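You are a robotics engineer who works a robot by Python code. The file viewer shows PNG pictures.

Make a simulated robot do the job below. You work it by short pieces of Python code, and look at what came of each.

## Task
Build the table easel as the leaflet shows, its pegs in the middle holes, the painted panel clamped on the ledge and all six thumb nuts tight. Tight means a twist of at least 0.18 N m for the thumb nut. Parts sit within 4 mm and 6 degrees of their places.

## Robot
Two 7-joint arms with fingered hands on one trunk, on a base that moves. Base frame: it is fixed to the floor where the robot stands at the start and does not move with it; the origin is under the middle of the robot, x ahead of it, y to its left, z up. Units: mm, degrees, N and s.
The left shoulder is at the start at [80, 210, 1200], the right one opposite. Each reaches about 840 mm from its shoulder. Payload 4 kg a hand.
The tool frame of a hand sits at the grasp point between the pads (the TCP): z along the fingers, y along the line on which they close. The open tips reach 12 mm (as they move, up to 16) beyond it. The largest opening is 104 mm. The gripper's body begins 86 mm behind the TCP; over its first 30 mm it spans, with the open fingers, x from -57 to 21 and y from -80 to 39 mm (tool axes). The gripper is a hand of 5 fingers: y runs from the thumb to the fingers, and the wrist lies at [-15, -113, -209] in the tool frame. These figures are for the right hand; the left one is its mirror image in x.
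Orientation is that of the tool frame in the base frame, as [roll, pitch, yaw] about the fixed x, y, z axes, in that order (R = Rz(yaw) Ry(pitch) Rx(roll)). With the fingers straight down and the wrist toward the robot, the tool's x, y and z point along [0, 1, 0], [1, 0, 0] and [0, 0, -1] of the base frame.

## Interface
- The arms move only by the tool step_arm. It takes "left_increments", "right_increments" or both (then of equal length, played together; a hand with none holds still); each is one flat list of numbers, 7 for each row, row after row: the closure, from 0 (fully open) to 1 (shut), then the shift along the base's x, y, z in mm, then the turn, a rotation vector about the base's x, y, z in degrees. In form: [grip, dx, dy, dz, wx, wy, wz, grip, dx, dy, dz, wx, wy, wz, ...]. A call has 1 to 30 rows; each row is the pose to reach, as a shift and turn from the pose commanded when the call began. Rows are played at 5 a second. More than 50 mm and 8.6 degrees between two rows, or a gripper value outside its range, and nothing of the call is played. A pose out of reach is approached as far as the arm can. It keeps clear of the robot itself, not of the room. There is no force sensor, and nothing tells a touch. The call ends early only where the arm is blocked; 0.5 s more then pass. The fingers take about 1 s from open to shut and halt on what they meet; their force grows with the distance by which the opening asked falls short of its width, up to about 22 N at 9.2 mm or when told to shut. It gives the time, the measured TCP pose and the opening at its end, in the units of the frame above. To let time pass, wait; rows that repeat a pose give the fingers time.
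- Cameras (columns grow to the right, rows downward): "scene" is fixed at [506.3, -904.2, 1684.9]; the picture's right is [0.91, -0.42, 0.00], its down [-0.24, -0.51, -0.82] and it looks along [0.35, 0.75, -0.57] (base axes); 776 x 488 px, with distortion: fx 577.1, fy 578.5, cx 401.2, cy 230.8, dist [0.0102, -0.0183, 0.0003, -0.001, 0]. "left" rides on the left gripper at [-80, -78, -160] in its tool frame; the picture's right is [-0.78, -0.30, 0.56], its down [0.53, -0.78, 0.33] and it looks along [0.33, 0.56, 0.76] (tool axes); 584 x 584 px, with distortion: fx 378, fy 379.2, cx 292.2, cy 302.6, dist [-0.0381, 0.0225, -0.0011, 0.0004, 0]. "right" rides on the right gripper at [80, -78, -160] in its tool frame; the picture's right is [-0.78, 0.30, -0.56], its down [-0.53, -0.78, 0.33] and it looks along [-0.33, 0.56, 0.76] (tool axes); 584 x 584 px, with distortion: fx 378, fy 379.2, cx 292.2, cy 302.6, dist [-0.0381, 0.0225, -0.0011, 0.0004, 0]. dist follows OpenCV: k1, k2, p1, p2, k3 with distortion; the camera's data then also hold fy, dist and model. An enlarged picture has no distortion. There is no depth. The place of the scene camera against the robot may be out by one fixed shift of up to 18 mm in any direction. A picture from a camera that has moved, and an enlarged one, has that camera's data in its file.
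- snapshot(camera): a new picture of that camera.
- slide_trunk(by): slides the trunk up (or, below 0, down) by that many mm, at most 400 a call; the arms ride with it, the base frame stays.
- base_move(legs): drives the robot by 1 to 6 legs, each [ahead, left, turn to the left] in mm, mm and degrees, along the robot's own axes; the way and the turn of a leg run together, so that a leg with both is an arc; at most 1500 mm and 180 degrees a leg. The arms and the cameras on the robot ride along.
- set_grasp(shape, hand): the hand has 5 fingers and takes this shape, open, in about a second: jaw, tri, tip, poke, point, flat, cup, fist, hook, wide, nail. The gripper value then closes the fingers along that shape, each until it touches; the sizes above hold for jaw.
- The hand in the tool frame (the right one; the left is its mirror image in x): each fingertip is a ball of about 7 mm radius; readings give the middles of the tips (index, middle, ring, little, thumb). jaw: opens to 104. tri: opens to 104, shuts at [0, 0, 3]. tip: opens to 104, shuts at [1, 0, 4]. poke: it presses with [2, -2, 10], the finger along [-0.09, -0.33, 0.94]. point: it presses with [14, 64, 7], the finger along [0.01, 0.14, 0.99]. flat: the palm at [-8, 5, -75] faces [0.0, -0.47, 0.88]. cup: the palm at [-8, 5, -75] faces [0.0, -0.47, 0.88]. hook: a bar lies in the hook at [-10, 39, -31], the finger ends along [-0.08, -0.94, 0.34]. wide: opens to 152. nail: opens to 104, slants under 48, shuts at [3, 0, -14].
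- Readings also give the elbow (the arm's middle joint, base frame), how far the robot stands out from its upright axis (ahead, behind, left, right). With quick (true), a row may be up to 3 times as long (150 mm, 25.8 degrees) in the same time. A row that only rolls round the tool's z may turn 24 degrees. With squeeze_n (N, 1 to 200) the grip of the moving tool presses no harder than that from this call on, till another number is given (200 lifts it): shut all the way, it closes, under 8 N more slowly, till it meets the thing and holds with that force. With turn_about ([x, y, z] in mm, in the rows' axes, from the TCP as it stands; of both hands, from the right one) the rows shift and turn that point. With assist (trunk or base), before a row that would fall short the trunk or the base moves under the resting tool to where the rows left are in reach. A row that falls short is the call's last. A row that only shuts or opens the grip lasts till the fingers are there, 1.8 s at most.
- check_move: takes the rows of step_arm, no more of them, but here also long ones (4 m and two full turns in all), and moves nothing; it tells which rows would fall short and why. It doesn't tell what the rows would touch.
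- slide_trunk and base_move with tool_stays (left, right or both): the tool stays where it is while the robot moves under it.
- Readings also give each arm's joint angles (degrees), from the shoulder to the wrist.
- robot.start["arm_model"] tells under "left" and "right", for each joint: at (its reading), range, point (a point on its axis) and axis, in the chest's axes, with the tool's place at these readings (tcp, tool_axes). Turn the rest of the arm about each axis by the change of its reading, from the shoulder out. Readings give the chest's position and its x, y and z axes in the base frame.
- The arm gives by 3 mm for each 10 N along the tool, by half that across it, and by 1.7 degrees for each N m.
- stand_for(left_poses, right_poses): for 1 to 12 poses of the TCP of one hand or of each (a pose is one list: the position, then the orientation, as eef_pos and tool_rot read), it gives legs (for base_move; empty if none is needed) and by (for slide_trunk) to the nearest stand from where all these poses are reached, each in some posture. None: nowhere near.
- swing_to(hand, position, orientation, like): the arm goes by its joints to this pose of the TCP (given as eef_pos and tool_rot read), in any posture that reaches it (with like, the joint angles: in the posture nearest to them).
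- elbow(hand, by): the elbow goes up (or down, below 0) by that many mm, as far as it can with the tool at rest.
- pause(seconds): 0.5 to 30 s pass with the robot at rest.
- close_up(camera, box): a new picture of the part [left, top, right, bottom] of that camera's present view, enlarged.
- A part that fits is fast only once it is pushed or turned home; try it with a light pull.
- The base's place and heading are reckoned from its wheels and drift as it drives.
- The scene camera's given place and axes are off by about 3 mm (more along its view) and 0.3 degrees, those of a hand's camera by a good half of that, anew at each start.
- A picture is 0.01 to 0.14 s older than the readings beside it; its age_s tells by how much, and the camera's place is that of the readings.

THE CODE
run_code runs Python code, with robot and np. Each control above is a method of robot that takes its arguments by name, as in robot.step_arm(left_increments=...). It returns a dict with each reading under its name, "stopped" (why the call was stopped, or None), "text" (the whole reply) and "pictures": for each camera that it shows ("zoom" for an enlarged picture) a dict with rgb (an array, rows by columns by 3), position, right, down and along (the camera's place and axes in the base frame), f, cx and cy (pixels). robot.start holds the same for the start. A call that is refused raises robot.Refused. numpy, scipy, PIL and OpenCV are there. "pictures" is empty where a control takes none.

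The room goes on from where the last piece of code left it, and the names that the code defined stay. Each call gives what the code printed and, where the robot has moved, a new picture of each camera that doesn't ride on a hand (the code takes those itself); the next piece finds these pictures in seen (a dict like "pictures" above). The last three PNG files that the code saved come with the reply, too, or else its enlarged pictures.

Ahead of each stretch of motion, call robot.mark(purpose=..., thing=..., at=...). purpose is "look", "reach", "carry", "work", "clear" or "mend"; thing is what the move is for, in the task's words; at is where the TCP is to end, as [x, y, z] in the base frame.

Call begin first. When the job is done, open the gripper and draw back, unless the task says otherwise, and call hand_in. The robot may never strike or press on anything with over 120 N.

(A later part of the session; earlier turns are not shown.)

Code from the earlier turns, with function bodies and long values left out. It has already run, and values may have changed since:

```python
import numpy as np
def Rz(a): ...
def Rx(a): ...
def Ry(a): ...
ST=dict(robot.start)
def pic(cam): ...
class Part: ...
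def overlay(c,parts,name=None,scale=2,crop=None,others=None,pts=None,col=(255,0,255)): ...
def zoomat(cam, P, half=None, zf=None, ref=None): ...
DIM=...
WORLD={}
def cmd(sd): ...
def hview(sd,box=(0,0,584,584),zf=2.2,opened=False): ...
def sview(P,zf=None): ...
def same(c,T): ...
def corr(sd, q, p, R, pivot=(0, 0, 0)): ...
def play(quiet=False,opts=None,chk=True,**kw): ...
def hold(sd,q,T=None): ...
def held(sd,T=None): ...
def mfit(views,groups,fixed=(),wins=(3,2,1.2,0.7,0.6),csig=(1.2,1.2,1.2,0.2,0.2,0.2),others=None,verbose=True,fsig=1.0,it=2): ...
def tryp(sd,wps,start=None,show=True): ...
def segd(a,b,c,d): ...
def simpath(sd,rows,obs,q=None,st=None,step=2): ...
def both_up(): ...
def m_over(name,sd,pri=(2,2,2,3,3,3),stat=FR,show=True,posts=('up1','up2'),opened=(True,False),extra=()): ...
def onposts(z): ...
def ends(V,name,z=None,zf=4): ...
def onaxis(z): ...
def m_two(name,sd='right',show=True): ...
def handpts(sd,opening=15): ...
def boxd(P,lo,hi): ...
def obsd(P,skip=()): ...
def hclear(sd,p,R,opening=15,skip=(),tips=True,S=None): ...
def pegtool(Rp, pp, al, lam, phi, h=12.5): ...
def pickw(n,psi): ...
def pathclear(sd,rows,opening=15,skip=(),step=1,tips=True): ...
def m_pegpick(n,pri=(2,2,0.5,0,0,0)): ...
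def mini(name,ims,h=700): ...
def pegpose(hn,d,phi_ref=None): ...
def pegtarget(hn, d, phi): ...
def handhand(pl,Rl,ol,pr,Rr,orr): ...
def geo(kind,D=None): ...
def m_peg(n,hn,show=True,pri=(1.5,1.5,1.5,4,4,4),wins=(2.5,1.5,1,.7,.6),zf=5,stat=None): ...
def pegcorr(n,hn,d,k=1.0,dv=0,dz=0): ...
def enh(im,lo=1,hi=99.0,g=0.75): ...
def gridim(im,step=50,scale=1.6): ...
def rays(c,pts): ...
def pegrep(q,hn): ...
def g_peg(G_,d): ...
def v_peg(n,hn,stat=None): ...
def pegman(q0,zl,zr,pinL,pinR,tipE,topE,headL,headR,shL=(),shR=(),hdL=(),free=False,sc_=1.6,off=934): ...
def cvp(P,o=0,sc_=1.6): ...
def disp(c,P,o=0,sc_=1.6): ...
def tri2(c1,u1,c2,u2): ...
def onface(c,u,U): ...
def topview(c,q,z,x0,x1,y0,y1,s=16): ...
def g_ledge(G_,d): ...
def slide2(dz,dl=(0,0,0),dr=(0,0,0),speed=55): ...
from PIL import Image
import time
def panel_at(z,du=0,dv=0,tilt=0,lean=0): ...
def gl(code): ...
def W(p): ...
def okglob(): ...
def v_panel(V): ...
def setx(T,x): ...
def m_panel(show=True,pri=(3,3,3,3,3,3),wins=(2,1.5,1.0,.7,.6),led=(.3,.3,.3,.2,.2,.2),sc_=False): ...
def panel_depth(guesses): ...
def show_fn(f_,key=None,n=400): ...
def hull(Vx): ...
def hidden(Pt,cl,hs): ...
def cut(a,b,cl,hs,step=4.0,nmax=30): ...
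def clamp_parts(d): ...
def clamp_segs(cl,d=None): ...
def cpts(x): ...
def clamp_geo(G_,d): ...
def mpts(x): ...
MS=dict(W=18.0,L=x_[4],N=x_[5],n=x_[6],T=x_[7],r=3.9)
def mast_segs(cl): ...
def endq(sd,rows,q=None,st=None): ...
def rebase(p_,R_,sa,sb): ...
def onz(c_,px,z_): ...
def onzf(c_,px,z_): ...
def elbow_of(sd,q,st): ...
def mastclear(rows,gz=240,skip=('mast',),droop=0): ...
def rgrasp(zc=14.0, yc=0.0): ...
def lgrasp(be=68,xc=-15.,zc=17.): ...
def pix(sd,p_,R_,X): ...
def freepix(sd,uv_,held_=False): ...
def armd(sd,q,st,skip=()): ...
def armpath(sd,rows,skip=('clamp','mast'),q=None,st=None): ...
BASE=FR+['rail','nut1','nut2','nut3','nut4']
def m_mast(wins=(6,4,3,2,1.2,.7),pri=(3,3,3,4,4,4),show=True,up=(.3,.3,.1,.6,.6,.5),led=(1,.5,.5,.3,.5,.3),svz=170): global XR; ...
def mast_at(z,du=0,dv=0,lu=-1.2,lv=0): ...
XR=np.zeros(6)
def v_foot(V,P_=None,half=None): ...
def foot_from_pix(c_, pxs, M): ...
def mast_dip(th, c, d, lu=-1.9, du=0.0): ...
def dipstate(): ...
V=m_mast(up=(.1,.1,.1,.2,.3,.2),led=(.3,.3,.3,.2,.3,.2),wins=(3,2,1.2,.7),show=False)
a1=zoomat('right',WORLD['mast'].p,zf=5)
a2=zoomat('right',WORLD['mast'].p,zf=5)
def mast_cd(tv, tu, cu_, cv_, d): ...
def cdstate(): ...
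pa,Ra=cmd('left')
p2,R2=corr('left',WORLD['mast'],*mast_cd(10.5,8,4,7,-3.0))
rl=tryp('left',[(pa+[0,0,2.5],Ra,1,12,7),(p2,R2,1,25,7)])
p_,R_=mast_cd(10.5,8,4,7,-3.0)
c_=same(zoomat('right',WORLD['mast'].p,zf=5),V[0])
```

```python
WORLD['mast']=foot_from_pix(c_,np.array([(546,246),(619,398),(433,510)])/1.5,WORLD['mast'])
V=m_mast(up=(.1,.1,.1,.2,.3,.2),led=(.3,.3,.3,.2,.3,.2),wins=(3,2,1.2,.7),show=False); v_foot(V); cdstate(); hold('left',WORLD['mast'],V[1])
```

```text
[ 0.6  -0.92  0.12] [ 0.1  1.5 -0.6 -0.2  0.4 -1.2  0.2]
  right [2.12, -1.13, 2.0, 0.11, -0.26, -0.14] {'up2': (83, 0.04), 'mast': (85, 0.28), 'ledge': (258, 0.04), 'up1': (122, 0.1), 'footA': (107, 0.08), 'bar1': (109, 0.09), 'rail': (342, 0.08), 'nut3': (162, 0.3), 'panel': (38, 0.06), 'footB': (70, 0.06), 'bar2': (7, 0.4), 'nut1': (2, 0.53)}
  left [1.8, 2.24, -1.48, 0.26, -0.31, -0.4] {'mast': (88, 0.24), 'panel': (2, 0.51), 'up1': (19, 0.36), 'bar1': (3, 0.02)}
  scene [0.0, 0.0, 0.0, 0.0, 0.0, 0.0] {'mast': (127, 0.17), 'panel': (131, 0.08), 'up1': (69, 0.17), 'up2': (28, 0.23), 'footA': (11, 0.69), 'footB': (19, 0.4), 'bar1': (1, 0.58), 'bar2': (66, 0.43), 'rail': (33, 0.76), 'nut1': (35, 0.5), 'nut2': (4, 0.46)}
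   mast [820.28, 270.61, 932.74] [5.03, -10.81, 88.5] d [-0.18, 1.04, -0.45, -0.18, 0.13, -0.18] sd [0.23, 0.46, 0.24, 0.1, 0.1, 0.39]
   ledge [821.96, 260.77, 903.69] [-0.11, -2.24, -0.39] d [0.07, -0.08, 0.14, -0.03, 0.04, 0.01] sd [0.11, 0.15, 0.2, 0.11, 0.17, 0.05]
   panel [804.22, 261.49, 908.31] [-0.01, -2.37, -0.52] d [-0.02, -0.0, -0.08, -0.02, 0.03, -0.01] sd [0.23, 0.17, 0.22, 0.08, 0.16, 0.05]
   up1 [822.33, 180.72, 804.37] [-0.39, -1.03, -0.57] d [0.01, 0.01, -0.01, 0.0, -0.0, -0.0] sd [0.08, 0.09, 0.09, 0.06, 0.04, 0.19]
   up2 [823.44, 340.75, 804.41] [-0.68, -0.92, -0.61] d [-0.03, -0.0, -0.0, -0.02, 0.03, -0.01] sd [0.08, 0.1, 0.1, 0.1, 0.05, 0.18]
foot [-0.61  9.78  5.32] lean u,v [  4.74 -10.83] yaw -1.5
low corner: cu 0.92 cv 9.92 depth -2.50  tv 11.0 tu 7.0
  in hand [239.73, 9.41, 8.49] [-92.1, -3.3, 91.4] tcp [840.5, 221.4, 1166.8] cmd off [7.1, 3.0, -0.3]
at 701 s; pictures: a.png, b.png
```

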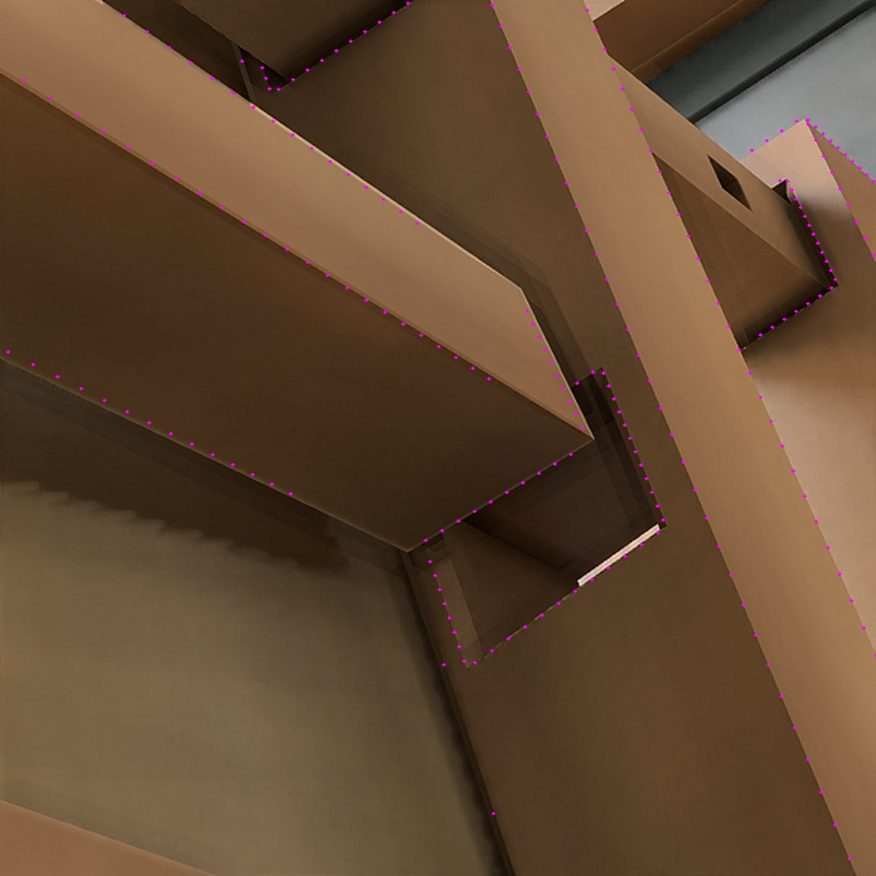

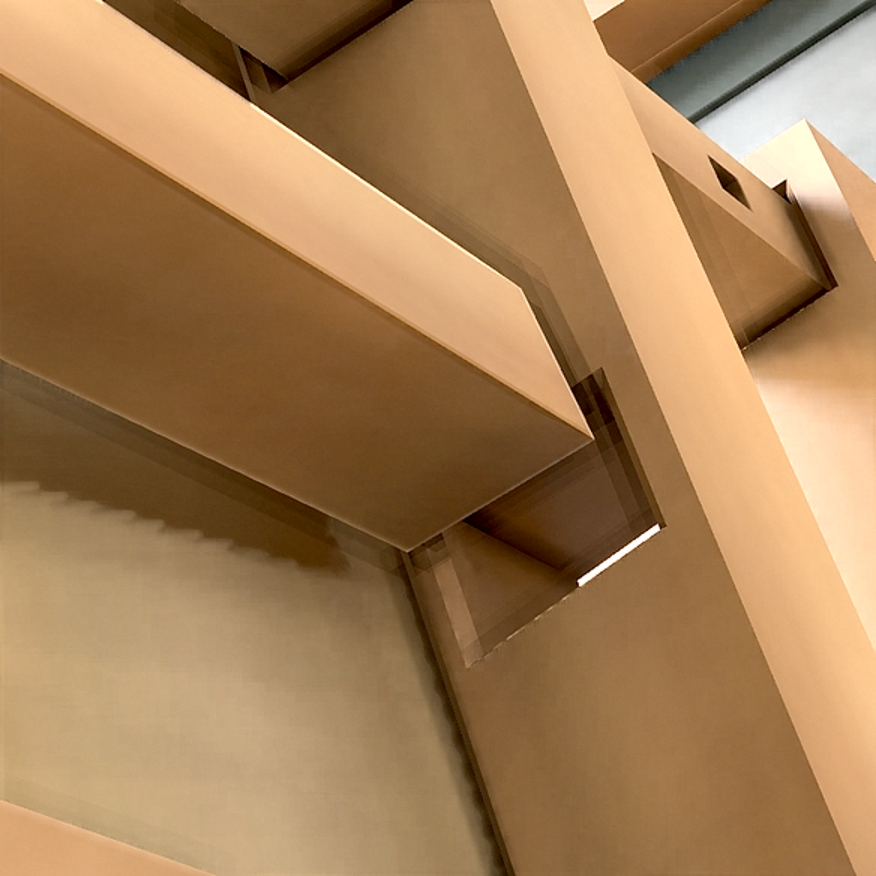

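```python
def rows_cd(seq):
    return [(*corr('left',WORLD['mast'],*mast_cd(*s_)),1.0) for s_ in seq]
seq=[(11,7,2.2,9,-1.6),(11,7,3,8,-0.6),(11,7,3,7,0.6),(11,7,2.5,6,1.5),(11,7,1,3.5,2.0),(11,7,-1,0,2.3),(11,7,-2.5,-3,2.6)]
play(left=rows_cd(seq))
p_,R_=mast_cd(10.5,7,0,0,2.5); WORLD['mast']=Part('mast','mast',p_,R=R_)
V=m_mast(up=(.1,.1,.1,.2,.3,.2),led=(.3,.3,.2,.2,.3,.2),wins=(3,2,1.2,.7),show=False); v_foot(V); cdstate()
```

```text
left at [842.3, 206.6, 1162.6] off [6.0, 1.3, 0.4] [0.23, 0.06, 0.3] open 9.1 q [-3, 23, -51, 119, -79, -103, 125] t 703.0
  right [1.77, -0.89, 1.93, 0.13, -0.2, -0.12] {'up2': (84, 0.04), 'mast': (96, 0.25), 'ledge': (225, 0.03), 'up1': (115, 0.1), 'footA': (104, 0.07), 'bar1': (107, 0.1), 'rail': (340, 0.08), 'nut3': (164, 0.33), 'panel': (38, 0.06), 'footB': (70, 0.08), 'bar2': (7, 0.46), 'nut1': (3, 0.54), 'nut4': (5, 0.15)}
  left [1.11, 0.71, 0.87, 0.03, -0.17, -0.24] {'mast': (27, 0.32), 'panel': (2, 0.17), 'up1': (30, 0.1)}
  scene [0.0, 0.0, 0.0, 0.0, 0.0, 0.0] {'mast': (53, 0.6), 'panel': (118, 0.09), 'up1': (78, 0.2), 'up2': (25, 0.3), 'footA': (13, 0.7), 'footB': (18, 0.31), 'bar1': (2, 0.43), 'bar2': (64, 0.41), 'rail': (32, 0.84), 'nut1': (36, 0.52), 'nut2': (5, 0.86)}
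   mast [823.44, 258.98, 929.04] [4.06, -10.41, 88.58] d [-1.23, -1.94, 1.54, 0.04, -0.77, -0.29] sd [0.29, 0.52, 0.33, 0.12, 0.13, 0.46]
   ledge [821.97, 260.7, 903.72] [-0.09, -2.2, -0.39] d [0.01, -0.06, 0.04, 0.02, 0.03, -0.0] sd [0.11, 0.14, 0.16, 0.11, 0.17, 0.05]
   panel [804.2, 261.43, 908.51] [-0.04, -2.36, -0.52] d [-0.03, -0.05, 0.2, -0.03, 0.01, -0.01] sd [0.25, 0.18, 0.25, 0.09, 0.18, 0.06]
   up1 [822.32, 180.72, 804.37] [-0.38, -1.03, -0.56] d [-0.01, 0.0, -0.0, 0.0, -0.0, 0.01] sd [0.08, 0.09, 0.09, 0.06, 0.04, 0.19]
   up2 [823.41, 340.74, 804.41] [-0.71, -0.91, -0.62] d [-0.02, -0.0, -0.0, -0.03, 0.01, -0.01] sd [0.08, 0.1, 0.1, 0.1, 0.05, 0.18]
foot [ 2.45 -1.76  1.44] lean u,v [  3.8  -10.42] yaw -1.42
low corner: cu -2.18 cv -1.65 depth 1.16  tv 10.5 tu 6.0
at 703 s; pictures: scene, a.png, b.png
```

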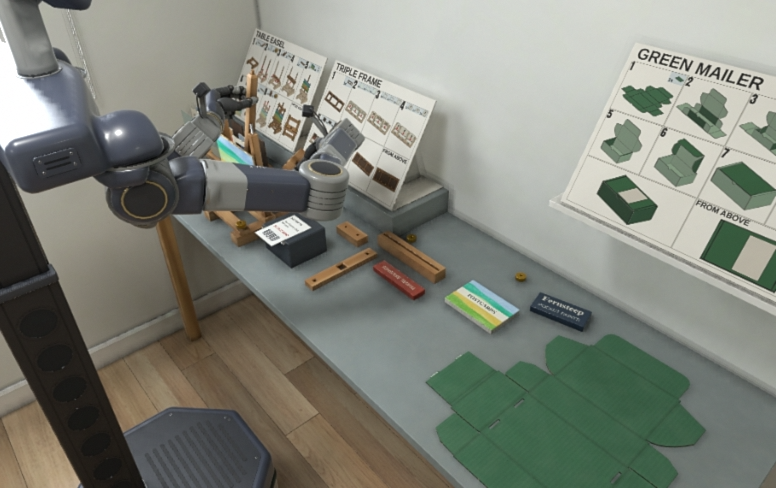

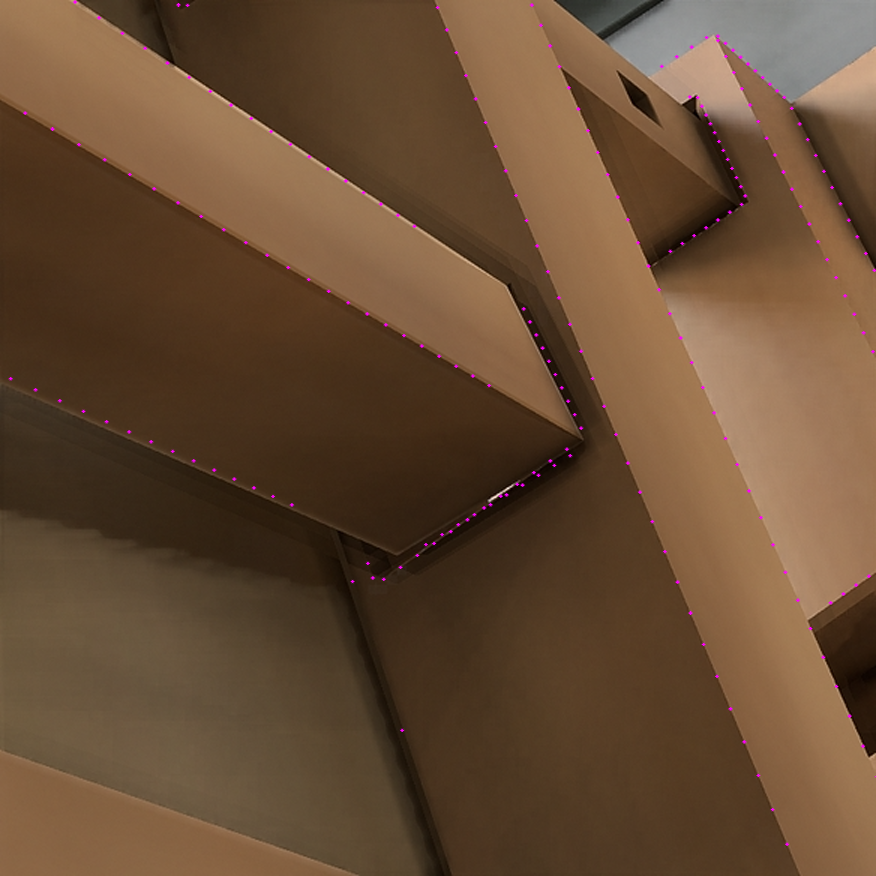

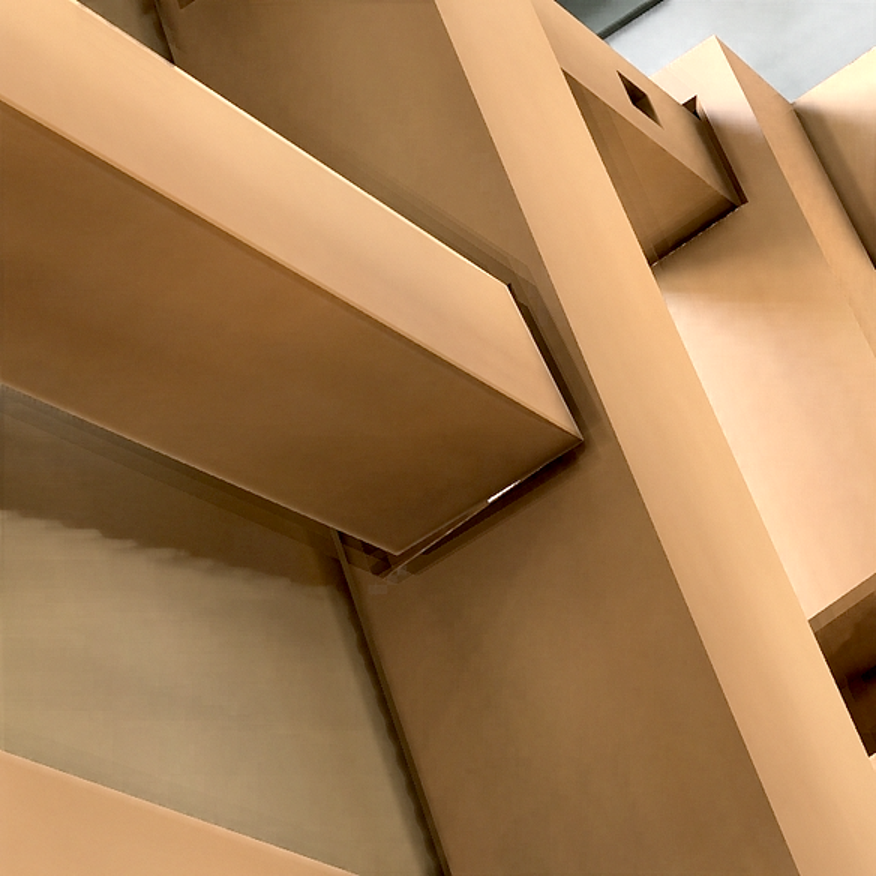

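```python
c_=same(zoomat('right',WORLD['mast'].p,zf=5),V[0])
held('left',V[1]); p_,R_=mast_cd(11,7,-2.5,-3,2.6); WORLD['mast']=Part('mast','mast',p_,R=R_)
V=m_mast(up=(.1,.1,.1,.2,.3,.2),led=(.3,.3,.2,.2,.3,.2),wins=(4,3,2,1.2,.7),show=True); cdstate(); hold('left',WORLD['mast'],V[1]); print(ST['left_fingertips'])
v_foot(V); overlay(same(pic('left'),V[1]),[WORLD['mast']],'b.png',scale=1.3)
```

```text
right [2.29, -0.73, 1.81, 0.16, -0.27, -0.11] {'up2': (85, 0.04), 'mast': (100, 0.19), 'ledge': (233, 0.04), 'up1': (117, 0.1), 'footA': (108, 0.08), 'bar1': (108, 0.11), 'rail': (340, 0.08), 'nut3': (164, 0.33), 'panel': (38, 0.07), 'footB': (70, 0.08), 'bar2': (7, 0.37), 'nut1': (2, 0.58), 'nut4': (4, 0.37)}
  left [0.35, 0.66, -0.44, -0.04, -0.26, -0.31] {'mast': (89, 0.18), 'panel': (1, 0.23), 'up1': (30, 0.08)}
  scene [0.0, 0.0, 0.0, 0.0, 0.0, 0.0] {'mast': (122, 0.2), 'panel': (120, 0.09), 'up1': (78, 0.19), 'up2': (25, 0.3), 'footA': (13, 0.69), 'footB': (19, 0.35), 'bar1': (2, 0.41), 'bar2': (65, 0.4), 'rail': (31, 0.79), 'nut1': (35, 0.55), 'nut2': (5, 0.82)}
   mast [822.48, 260.89, 928.89] [5.22, -12.02, 87.89] d [-0.73, -1.66, 0.0, 1.16, 0.29, -0.71] sd [0.23, 0.46, 0.26, 0.11, 0.1, 0.35]
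   ledge [821.95, 260.76, 903.8] [-0.13, -2.2, -0.39] d [-0.02, 0.06, 0.08, -0.04, 0.0, 0.01] sd [0.11, 0.14, 0.16, 0.11, 0.17, 0.05]
   panel [804.22, 261.49, 908.47] [-0.06, -2.36, -0.52] d [0.03, 0.06, -0.04, -0.02, 0.0, -0.0] sd [0.24, 0.18, 0.25, 0.09, 0.18, 0.06]
   up1 [822.3, 180.71, 804.36] [-0.42, -1.02, -0.55] d [-0.02, 0.0, -0.01, -0.03, 0.01, 0.01] sd [0.08, 0.09, 0.09, 0.06, 0.04, 0.19]
   up2 [823.4, 340.73, 804.4] [-0.74, -0.91, -0.63] d [-0.02, -0.0, -0.0, -0.02, -0.0, -0.01] sd [0.08, 0.1, 0.1, 0.1, 0.05, 0.18]
foot [1.49 0.07 1.26] lean u,v [  4.77 -12.06] yaw -2.11
low corner: cu -1.08 cv 0.18 depth 1.77  tv 12.2 tu 7.0
  in hand [238.72, 14.01, 8.79] [-92.2, -4.1, 92.6] tcp [842.8, 206.7, 1161.1] cmd off [6.5, 1.5, -1.1]
[[-8.6, 11.7, 4.1], [7.4, 12.3, 3.6], [24.8, -3.7, -65.8], [36.7, -5.1, -69.8], [0.0, -15.4, 2.3]]
at 703 s; pictures: c.png, a.png, b.png
```

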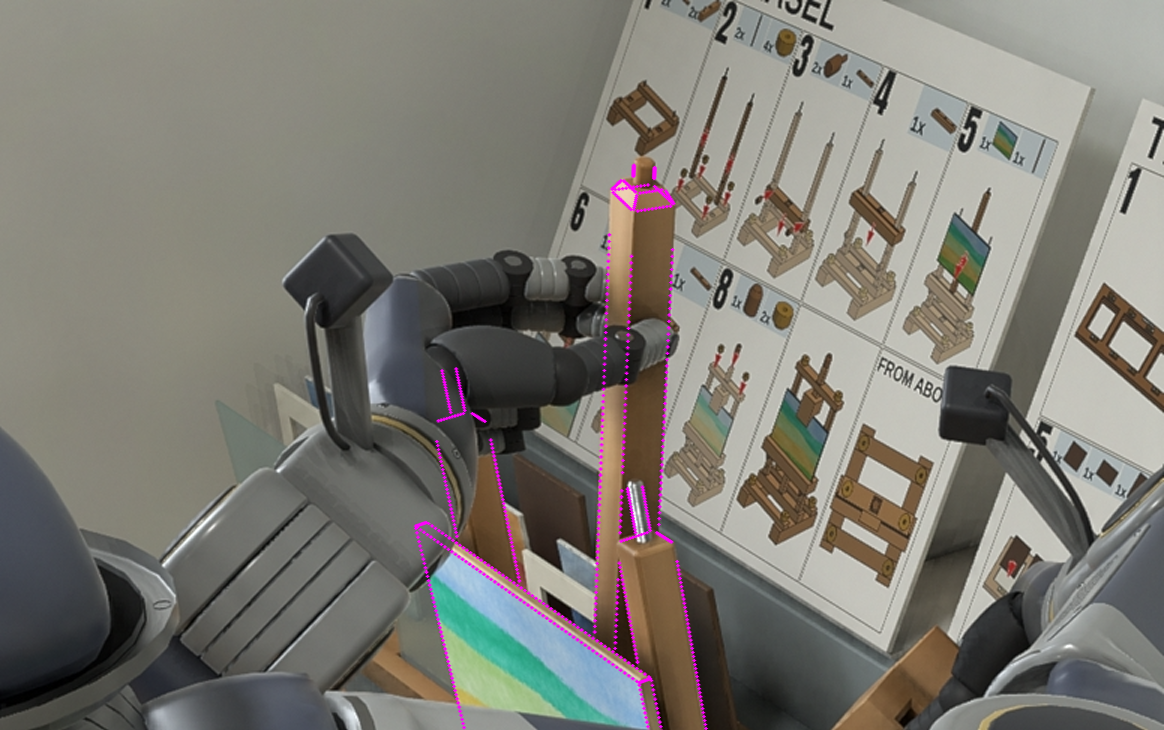

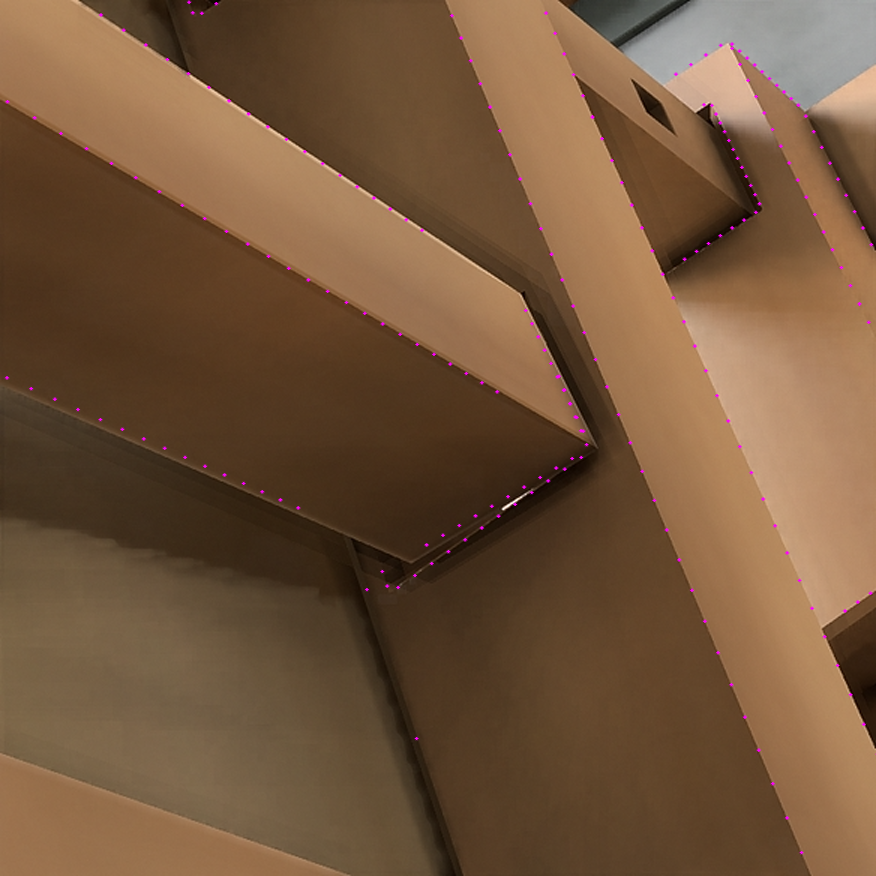

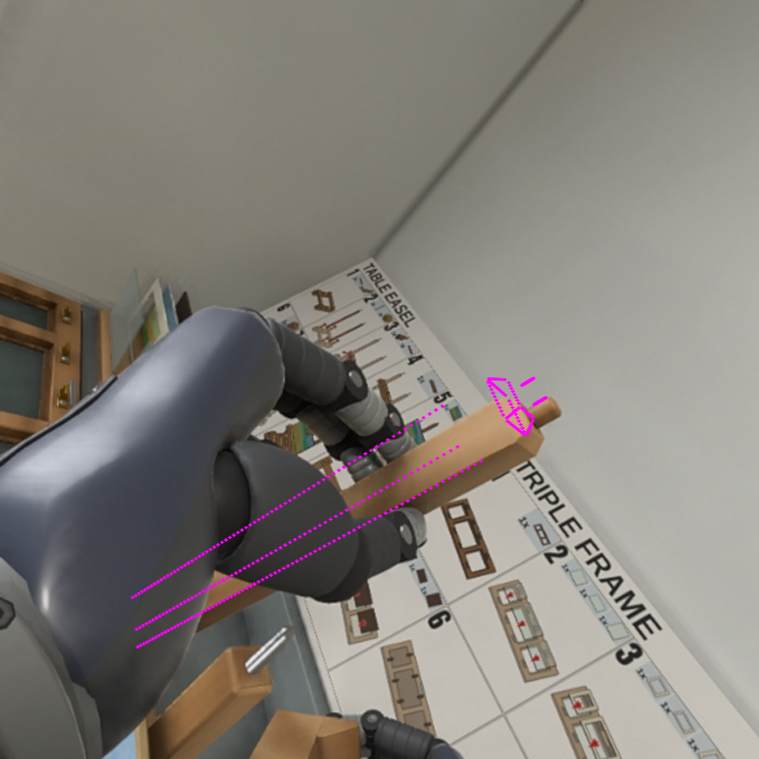

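```python
XL=np.array([0.4,4,-5.5,-.4,.1,.16])
def m_mast(wins=(4,3,2,1.2,.7),pri=(3,3,3,4,4,4),show=False,up=(.1,.1,.1,.2,.3,.2),led=(.3,.3,.2,.2,.3,.2),verbose=True):
    global XR,XL
    M=WORLD['mast']; pv=M.p+M.R[:,2]*240
    VR=setx(hview('right'),XR); VL=setx(hview('left'),XL); sv=sview(np.array([840,260,1130.]),zf=4); s2=sview(np.array([800,260,870.]),zf=5)
    V=mfit([VR,VL,[sv,s2]],[(['mast'],pri,pv),(['ledge'],led),(['panel'],(1,.5,.5,.3,.7,.3)),(['up1'],up,WORLD['up1'].p+[0,0,20]),(['up2'],up,WORLD['up2'].p+[0,0,20])],fixed=BASE,csig=(4,4,4,.3,.3,.3),wins=wins,verbose=verbose)
    XR=V[0][0]['x']; XL=V[1][0]['x']
    M=WORLD['mast']; L=WORLD['ledge']
    print('foot',(L.R.T@(M.p-L.p)-[0,0,DIM['ledge']['H']]).round(2),'lean u,v',np.degrees(M.R[:2,2]).round(2),'yaw',((np.degrees(np.arctan2(M.R[1,0],M.R[0,0]))+45)%90-45).round(2))
    if show:
        ps=[WORLD[n] for n in ['mast','ledge','rail','up1','up2','panel']]
        overlay(same(pic('right'),V[0]),ps,'a.png',scale=2); overlay(same(pic('left'),V[1]),ps,'b.png',scale=1.3); overlay(sv,ps,'c.png',scale=1.5)
    return V
L=WORLD['ledge']; WORLD['ledge']=Part('ledge','ledge',[821.6,261.1,903.1],R=L.R)
V=m_mast(show=True); cdstate(); hold('left',WORLD['mast'],V[1])
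c_=same(zoomat('right',WORLD['mast'].p+[6,-9,0],zf=12),V[0]); overlay(c_,[WORLD['mast'],WORLD['ledge']],'a.png',scale=1.5); Image.fromarray(enh(c_['rgb'])).resize((876,876)).save('c.png')
```

```text
right [2.35, -0.91, 2.02, 0.13, -0.29, -0.14] {'up2': (85, 0.04), 'mast': (98, 0.13), 'ledge': (222, 0.05), 'up1': (120, 0.06), 'footA': (108, 0.08), 'bar1': (107, 0.1), 'rail': (339, 0.09), 'nut3': (163, 0.31), 'panel': (38, 0.06), 'footB': (70, 0.08), 'bar2': (7, 0.47), 'nut1': (2, 0.51), 'nut4': (3, 0.17)}
  left [-1.85, 4.8, -5.75, -0.34, -0.01, -0.14] {'mast': (243, 0.08), 'panel': (3, 0.23), 'up1': (66, 0.11), 'bar1': (1, 0.6)}
  scene [0.0, 0.0, 0.0, 0.0, 0.0, 0.0] {'mast': (123, 0.19), 'panel': (119, 0.09), 'up1': (78, 0.18), 'up2': (24, 0.27), 'footA': (13, 0.77), 'footB': (19, 0.34), 'bar1': (2, 0.38), 'bar2': (65, 0.42), 'rail': (31, 0.77), 'nut1': (36, 0.55), 'nut2': (5, 0.81)}
   mast [822.74, 260.95, 929.8] [5.09, -12.34, 87.57] d [-0.61, -1.35, 0.67, 0.32, -0.13, -0.35] sd [0.22, 0.42, 0.24, 0.1, 0.08, 0.27]
   ledge [821.72, 261.05, 903.24] [-0.05, -2.26, -0.42] d [0.12, -0.05, 0.14, 0.08, -0.07, -0.03] sd [0.11, 0.14, 0.17, 0.11, 0.17, 0.05]
   panel [804.2, 261.46, 908.5] [-0.06, -2.36, -0.53] d [-0.02, -0.03, 0.03, -0.0, 0.01, -0.0] sd [0.24, 0.18, 0.25, 0.09, 0.18, 0.06]
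   up1 [822.28, 180.73, 804.37] [-0.4, -1.03, -0.53] d [-0.01, 0.01, 0.01, 0.01, -0.0, 0.03] sd [0.08, 0.09, 0.09, 0.06, 0.04, 0.19]
   up2 [823.39, 340.74, 804.4] [-0.69, -0.93, -0.63] d [-0.01, -0.0, -0.0, 0.04, -0.02, 0.0] sd [0.08, 0.1, 0.1, 0.1, 0.05, 0.18]
foot [ 2.06 -0.12  2.7 ] lean u,v [  4.56 -12.4 ] yaw -2.43
low corner: cu -1.60 cv -0.05 depth 0.35  tv 12.5 tu 6.9
  in hand [239.56, 8.23, 16.12] [-92.6, -4.6, 92.8] tcp [836.7, 211.2, 1164.4] cmd off [0.4, 5.9, 2.2]
at 703 s; pictures: b.png, a.png, c.png
```

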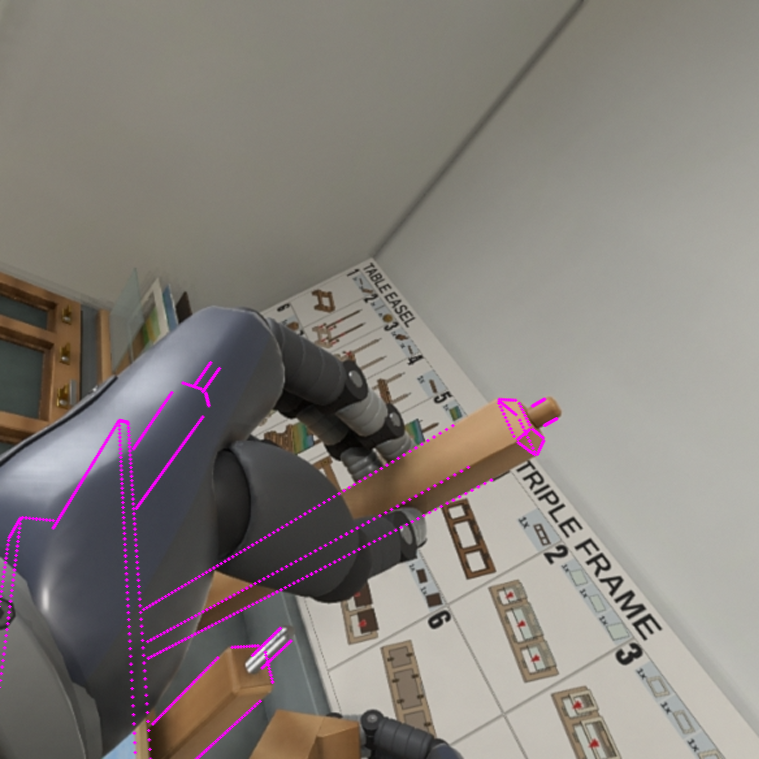

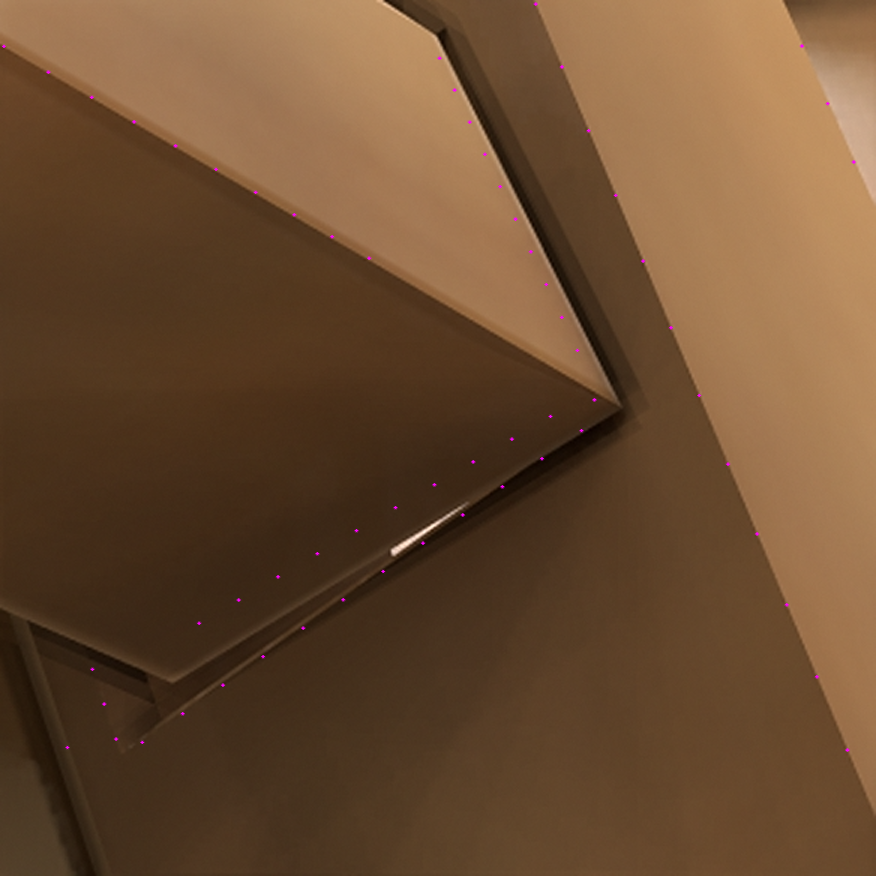

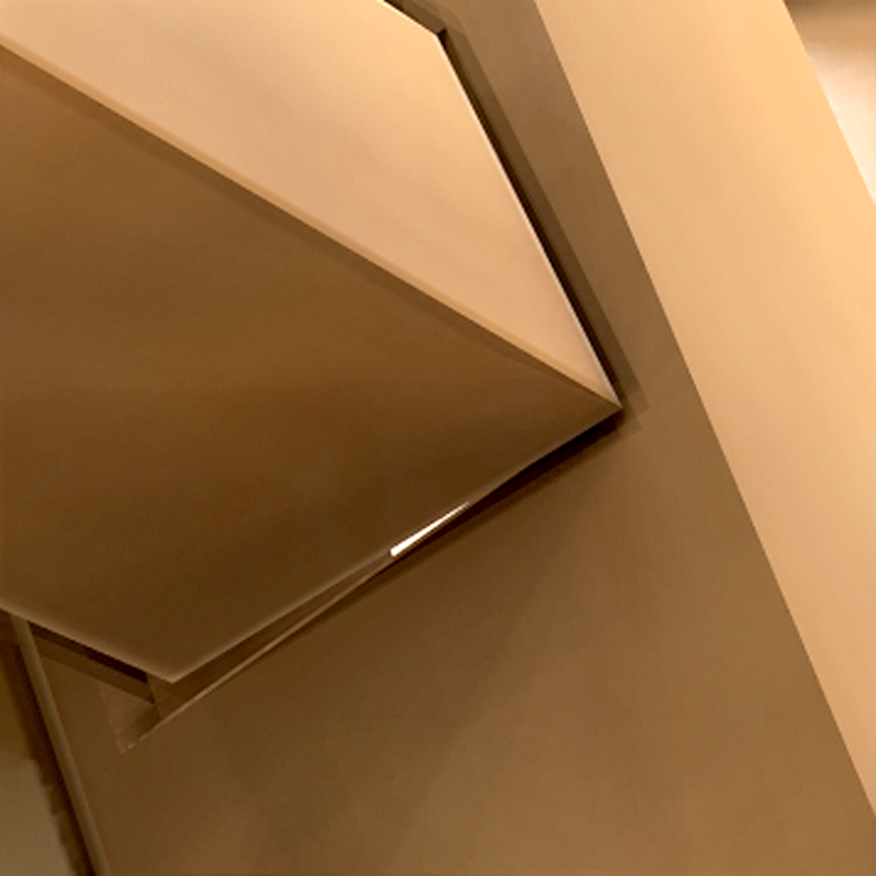

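```python
MS['L']=294.8; DIM['mast']['L']=294.8
M=WORLD['mast']; WORLD['mast']=Part('mast','mast',M.p-M.R[:,2]*0.5,R=M.R); cdstate()
pa,Ra=cmd('left'); Rn=Rz(1.2)@Ra; cor=M.p-M.R[:,0]*9-M.R[:,1]*9
pn=cor+Rz(1.2)@(pa-cor)+[-5.5,8.5,0.6]
play(left=[(pa+[-0.5,0.5,0.8],Ra,1.0),((pa+pn)/2+[0,0,0.5],Rn,1.0),(pn,Rn,1.0)])
p_,R_=mast_cd(11.3,7,3,6,-0.4); WORLD['mast']=Part('mast','mast',p_,R=R_)
V=m_mast(wins=(6,4,3,2,1.2,.7)); cdstate(); hold('left',WORLD['mast'],V[1]); v_foot(V)
```

```text
low corner: cu -1.54 cv 0.06 depth 0.84  tv 12.5 tu 6.9
left at [838.3, 215.5, 1164.3] off [6.5, 1.7, 1.5] [0.11, 0.22, 0.03] open 9.1 q [-2, 22, -51, 120, -80, -103, 124] t 704.1
  right [2.32, -1.25, 2.12, 0.11, -0.29, -0.14] {'up2': (85, 0.03), 'mast': (87, 0.13), 'ledge': (245, 0.05), 'up1': (124, 0.07), 'footA': (108, 0.09), 'bar1': (109, 0.09), 'rail': (343, 0.09), 'nut3': (163, 0.29), 'panel': (38, 0.07), 'footB': (70, 0.07), 'bar2': (7, 0.4), 'nut1': (4, 0.51), 'nut4': (1, 0.32)}
  left [-0.04, 4.44, -7.07, -0.28, -0.14, -0.06] {'mast': (250, 0.08), 'panel': (6, 0.31), 'up1': (61, 0.14), 'bar1': (6, 0.06)}
  scene [0.0, 0.0, 0.0, 0.0, 0.0, 0.0] {'mast': (122, 0.16), 'panel': (127, 0.08), 'up1': (70, 0.14), 'up2': (28, 0.27), 'footA': (13, 0.65), 'footB': (18, 0.35), 'bar1': (2, 0.45), 'bar2': (64, 0.4), 'rail': (33, 0.83), 'nut1': (36, 0.56), 'nut2': (8, 0.96)}
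   mast [818.55, 267.02, 929.52] [4.74, -11.82, 88.53] d [0.03, -2.43, -1.11, 0.61, -0.11, -0.12] sd [0.22, 0.44, 0.25, 0.11, 0.08, 0.26]
   ledge [821.82, 260.95, 903.35] [-0.05, -2.26, -0.41] d [0.09, -0.1, 0.11, -0.01, 0.01, 0.01] sd [0.1, 0.14, 0.16, 0.11, 0.17, 0.05]
   panel [804.22, 261.48, 908.33] [-0.03, -2.41, -0.52] d [0.01, 0.02, -0.17, 0.04, -0.06, 0.01] sd [0.24, 0.18, 0.23, 0.09, 0.17, 0.06]
   up1 [822.28, 180.71, 804.39] [-0.42, -1.02, -0.52] d [-0.0, -0.01, 0.02, -0.02, 0.0, 0.01] sd [0.08, 0.09, 0.09, 0.06, 0.04, 0.18]
   up2 [823.39, 340.74, 804.39] [-0.7, -0.93, -0.62] d [-0.01, 0.0, -0.0, -0.01, -0.0, 0.0] sd [0.08, 0.1, 0.1, 0.1, 0.05, 0.18]
foot [-2.28  6.02  2.48] lean u,v [  4.43 -11.82] yaw -1.47
low corner: cu 2.58 cv 6.20 depth 0.44  tv 11.9 tu 6.7
  in hand [240.15, 5.58, 17.54] [-93.0, -4.6, 92.2] tcp [831.9, 219.4, 1165.2] cmd off [0.1, 5.6, 2.4]
at 704 s; pictures: scene, a.png, b.png
```

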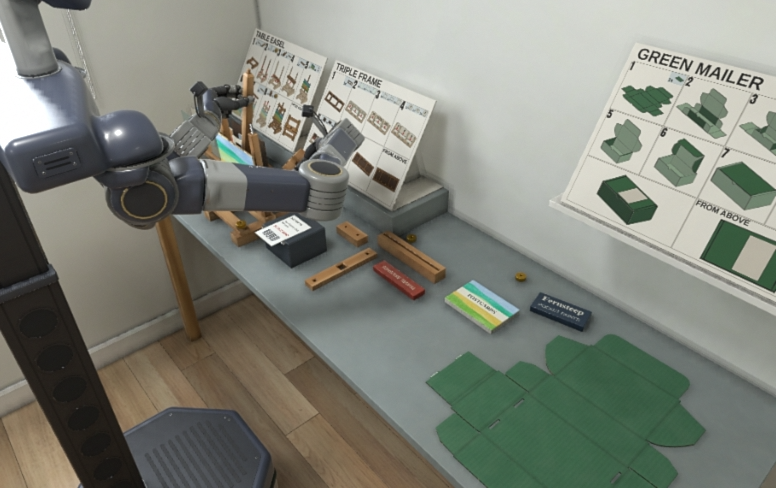

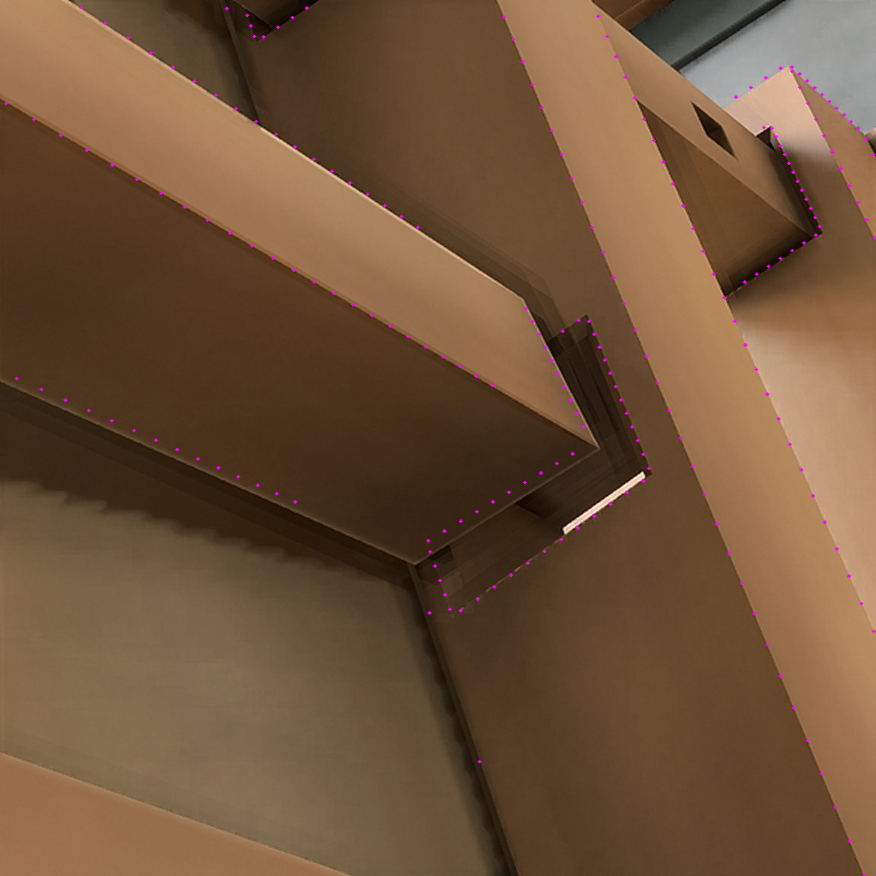

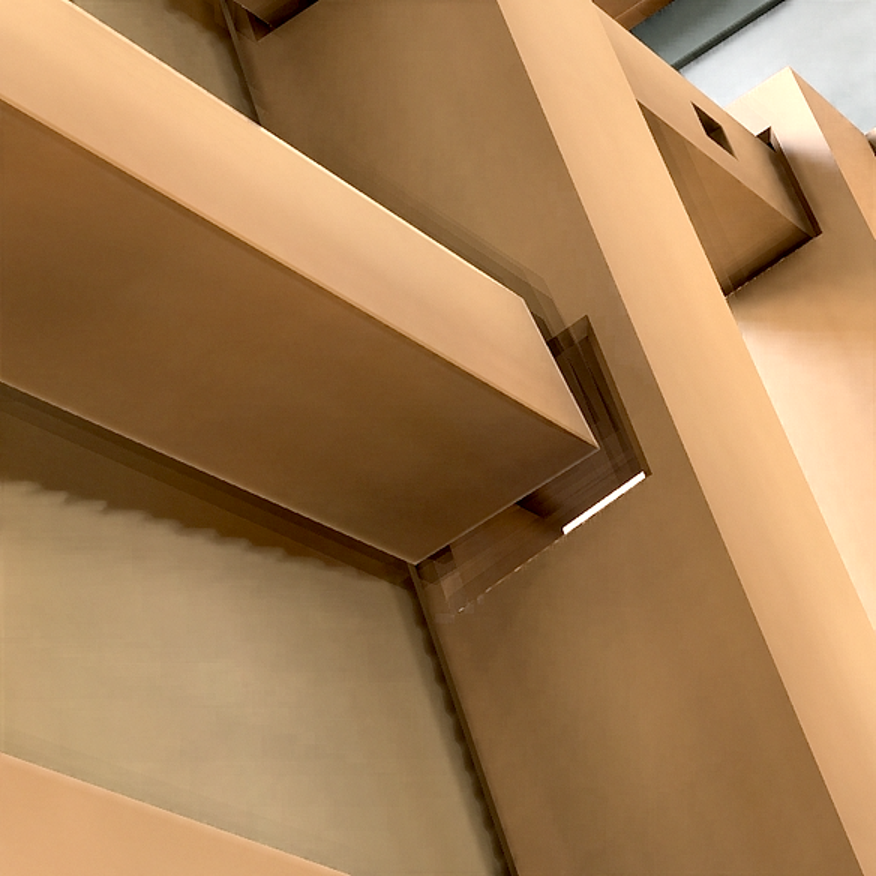

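```python
seq=[(11.9,6.9,2.6,6.0,1.6),(11.9,7,2.4,5.5,2.6),(11.9,7,1.2,3.5,2.9),(11.9,7,-0.3,1,3.2),(11.9,7,-1.8,-1.5,3.4)]
play(left=rows_cd(seq))
p_,R_=mast_cd(12,7,0,0.5,3); WORLD['mast']=Part('mast','mast',p_,R=R_)
V=m_mast(wins=(5,4,3,2,1.2,.7)); cdstate(); hold('left',WORLD['mast'],V[1])
c_=same(zoomat('right',WORLD['mast'].p,zf=8),V[0]); overlay(c_,[WORLD['mast'],WORLD['ledge']],'a.png',scale=1.5); Image.fromarray(enh(c_['rgb'])).resize((876,876)).save('c.png')
```

```text
left at [843.8, 208.2, 1161.4] off [7.1, 2.0, 1.4] [0.13, 0.11, 0.05] open 9.3 q [-3, 24, -51, 118, -79, -104, 125] t 705.6
  right [2.39, -1.07, 1.99, 0.13, -0.31, -0.13] {'up2': (85, 0.03), 'mast': (95, 0.16), 'ledge': (236, 0.05), 'up1': (120, 0.06), 'footA': (108, 0.08), 'bar1': (109, 0.11), 'rail': (345, 0.09), 'nut3': (163, 0.3), 'panel': (38, 0.07), 'footB': (70, 0.09), 'bar2': (7, 0.49), 'nut1': (2, 0.54), 'nut4': (1, 0.52)}
  left [-1.31, 4.32, -6.39, -0.34, 0.1, -0.2] {'mast': (244, 0.08), 'panel': (3, 0.2), 'up1': (65, 0.1), 'bar1': (1, 1.34)}
  scene [0.0, 0.0, 0.0, 0.0, 0.0, 0.0] {'mast': (125, 0.19), 'panel': (116, 0.07), 'up1': (78, 0.2), 'up2': (20, 0.35), 'footA': (13, 0.65), 'footB': (20, 0.38), 'bar1': (2, 0.8), 'bar2': (65, 0.41), 'rail': (32, 0.79), 'nut1': (35, 0.55), 'nut2': (4, 0.51)}
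   mast [821.31, 261.69, 927.94] [5.42, -12.15, 88.78] d [2.67, -0.52, 0.41, 0.26, 0.55, 0.31] sd [0.22, 0.43, 0.24, 0.1, 0.08, 0.27]
   ledge [821.82, 260.8, 903.42] [-0.07, -2.28, -0.41] d [0.01, -0.15, 0.07, -0.02, -0.02, -0.0] sd [0.11, 0.14, 0.16, 0.11, 0.17, 0.05]
   panel [804.21, 261.35, 908.3] [-0.06, -2.4, -0.52] d [-0.0, -0.13, -0.03, -0.03, 0.02, -0.0] sd [0.25, 0.19, 0.25, 0.1, 0.18, 0.06]
   up1 [822.24, 180.71, 804.39] [-0.38, -1.01, -0.5] d [-0.03, -0.02, 0.0, 0.04, 0.01, 0.02] sd [0.08, 0.09, 0.09, 0.06, 0.04, 0.19]
   up2 [823.37, 340.74, 804.39] [-0.69, -0.94, -0.62] d [-0.01, -0.0, -0.0, 0.01, -0.0, 0.0] sd [0.08, 0.1, 0.1, 0.1, 0.05, 0.18]
foot [0.46 0.86 0.71] lean u,v [  5.15 -12.12] yaw -1.22
low corner: cu -0.18 cv 1.12 depth 2.37  tv 12.2 tu 7.5
  in hand [240.36, 7.89, 15.29] [-92.4, -4.5, 92.7] tcp [837.8, 212.9, 1163.3] cmd off [1.1, 6.7, 3.3]
at 706 s; pictures: scene, a.png, c.png
```

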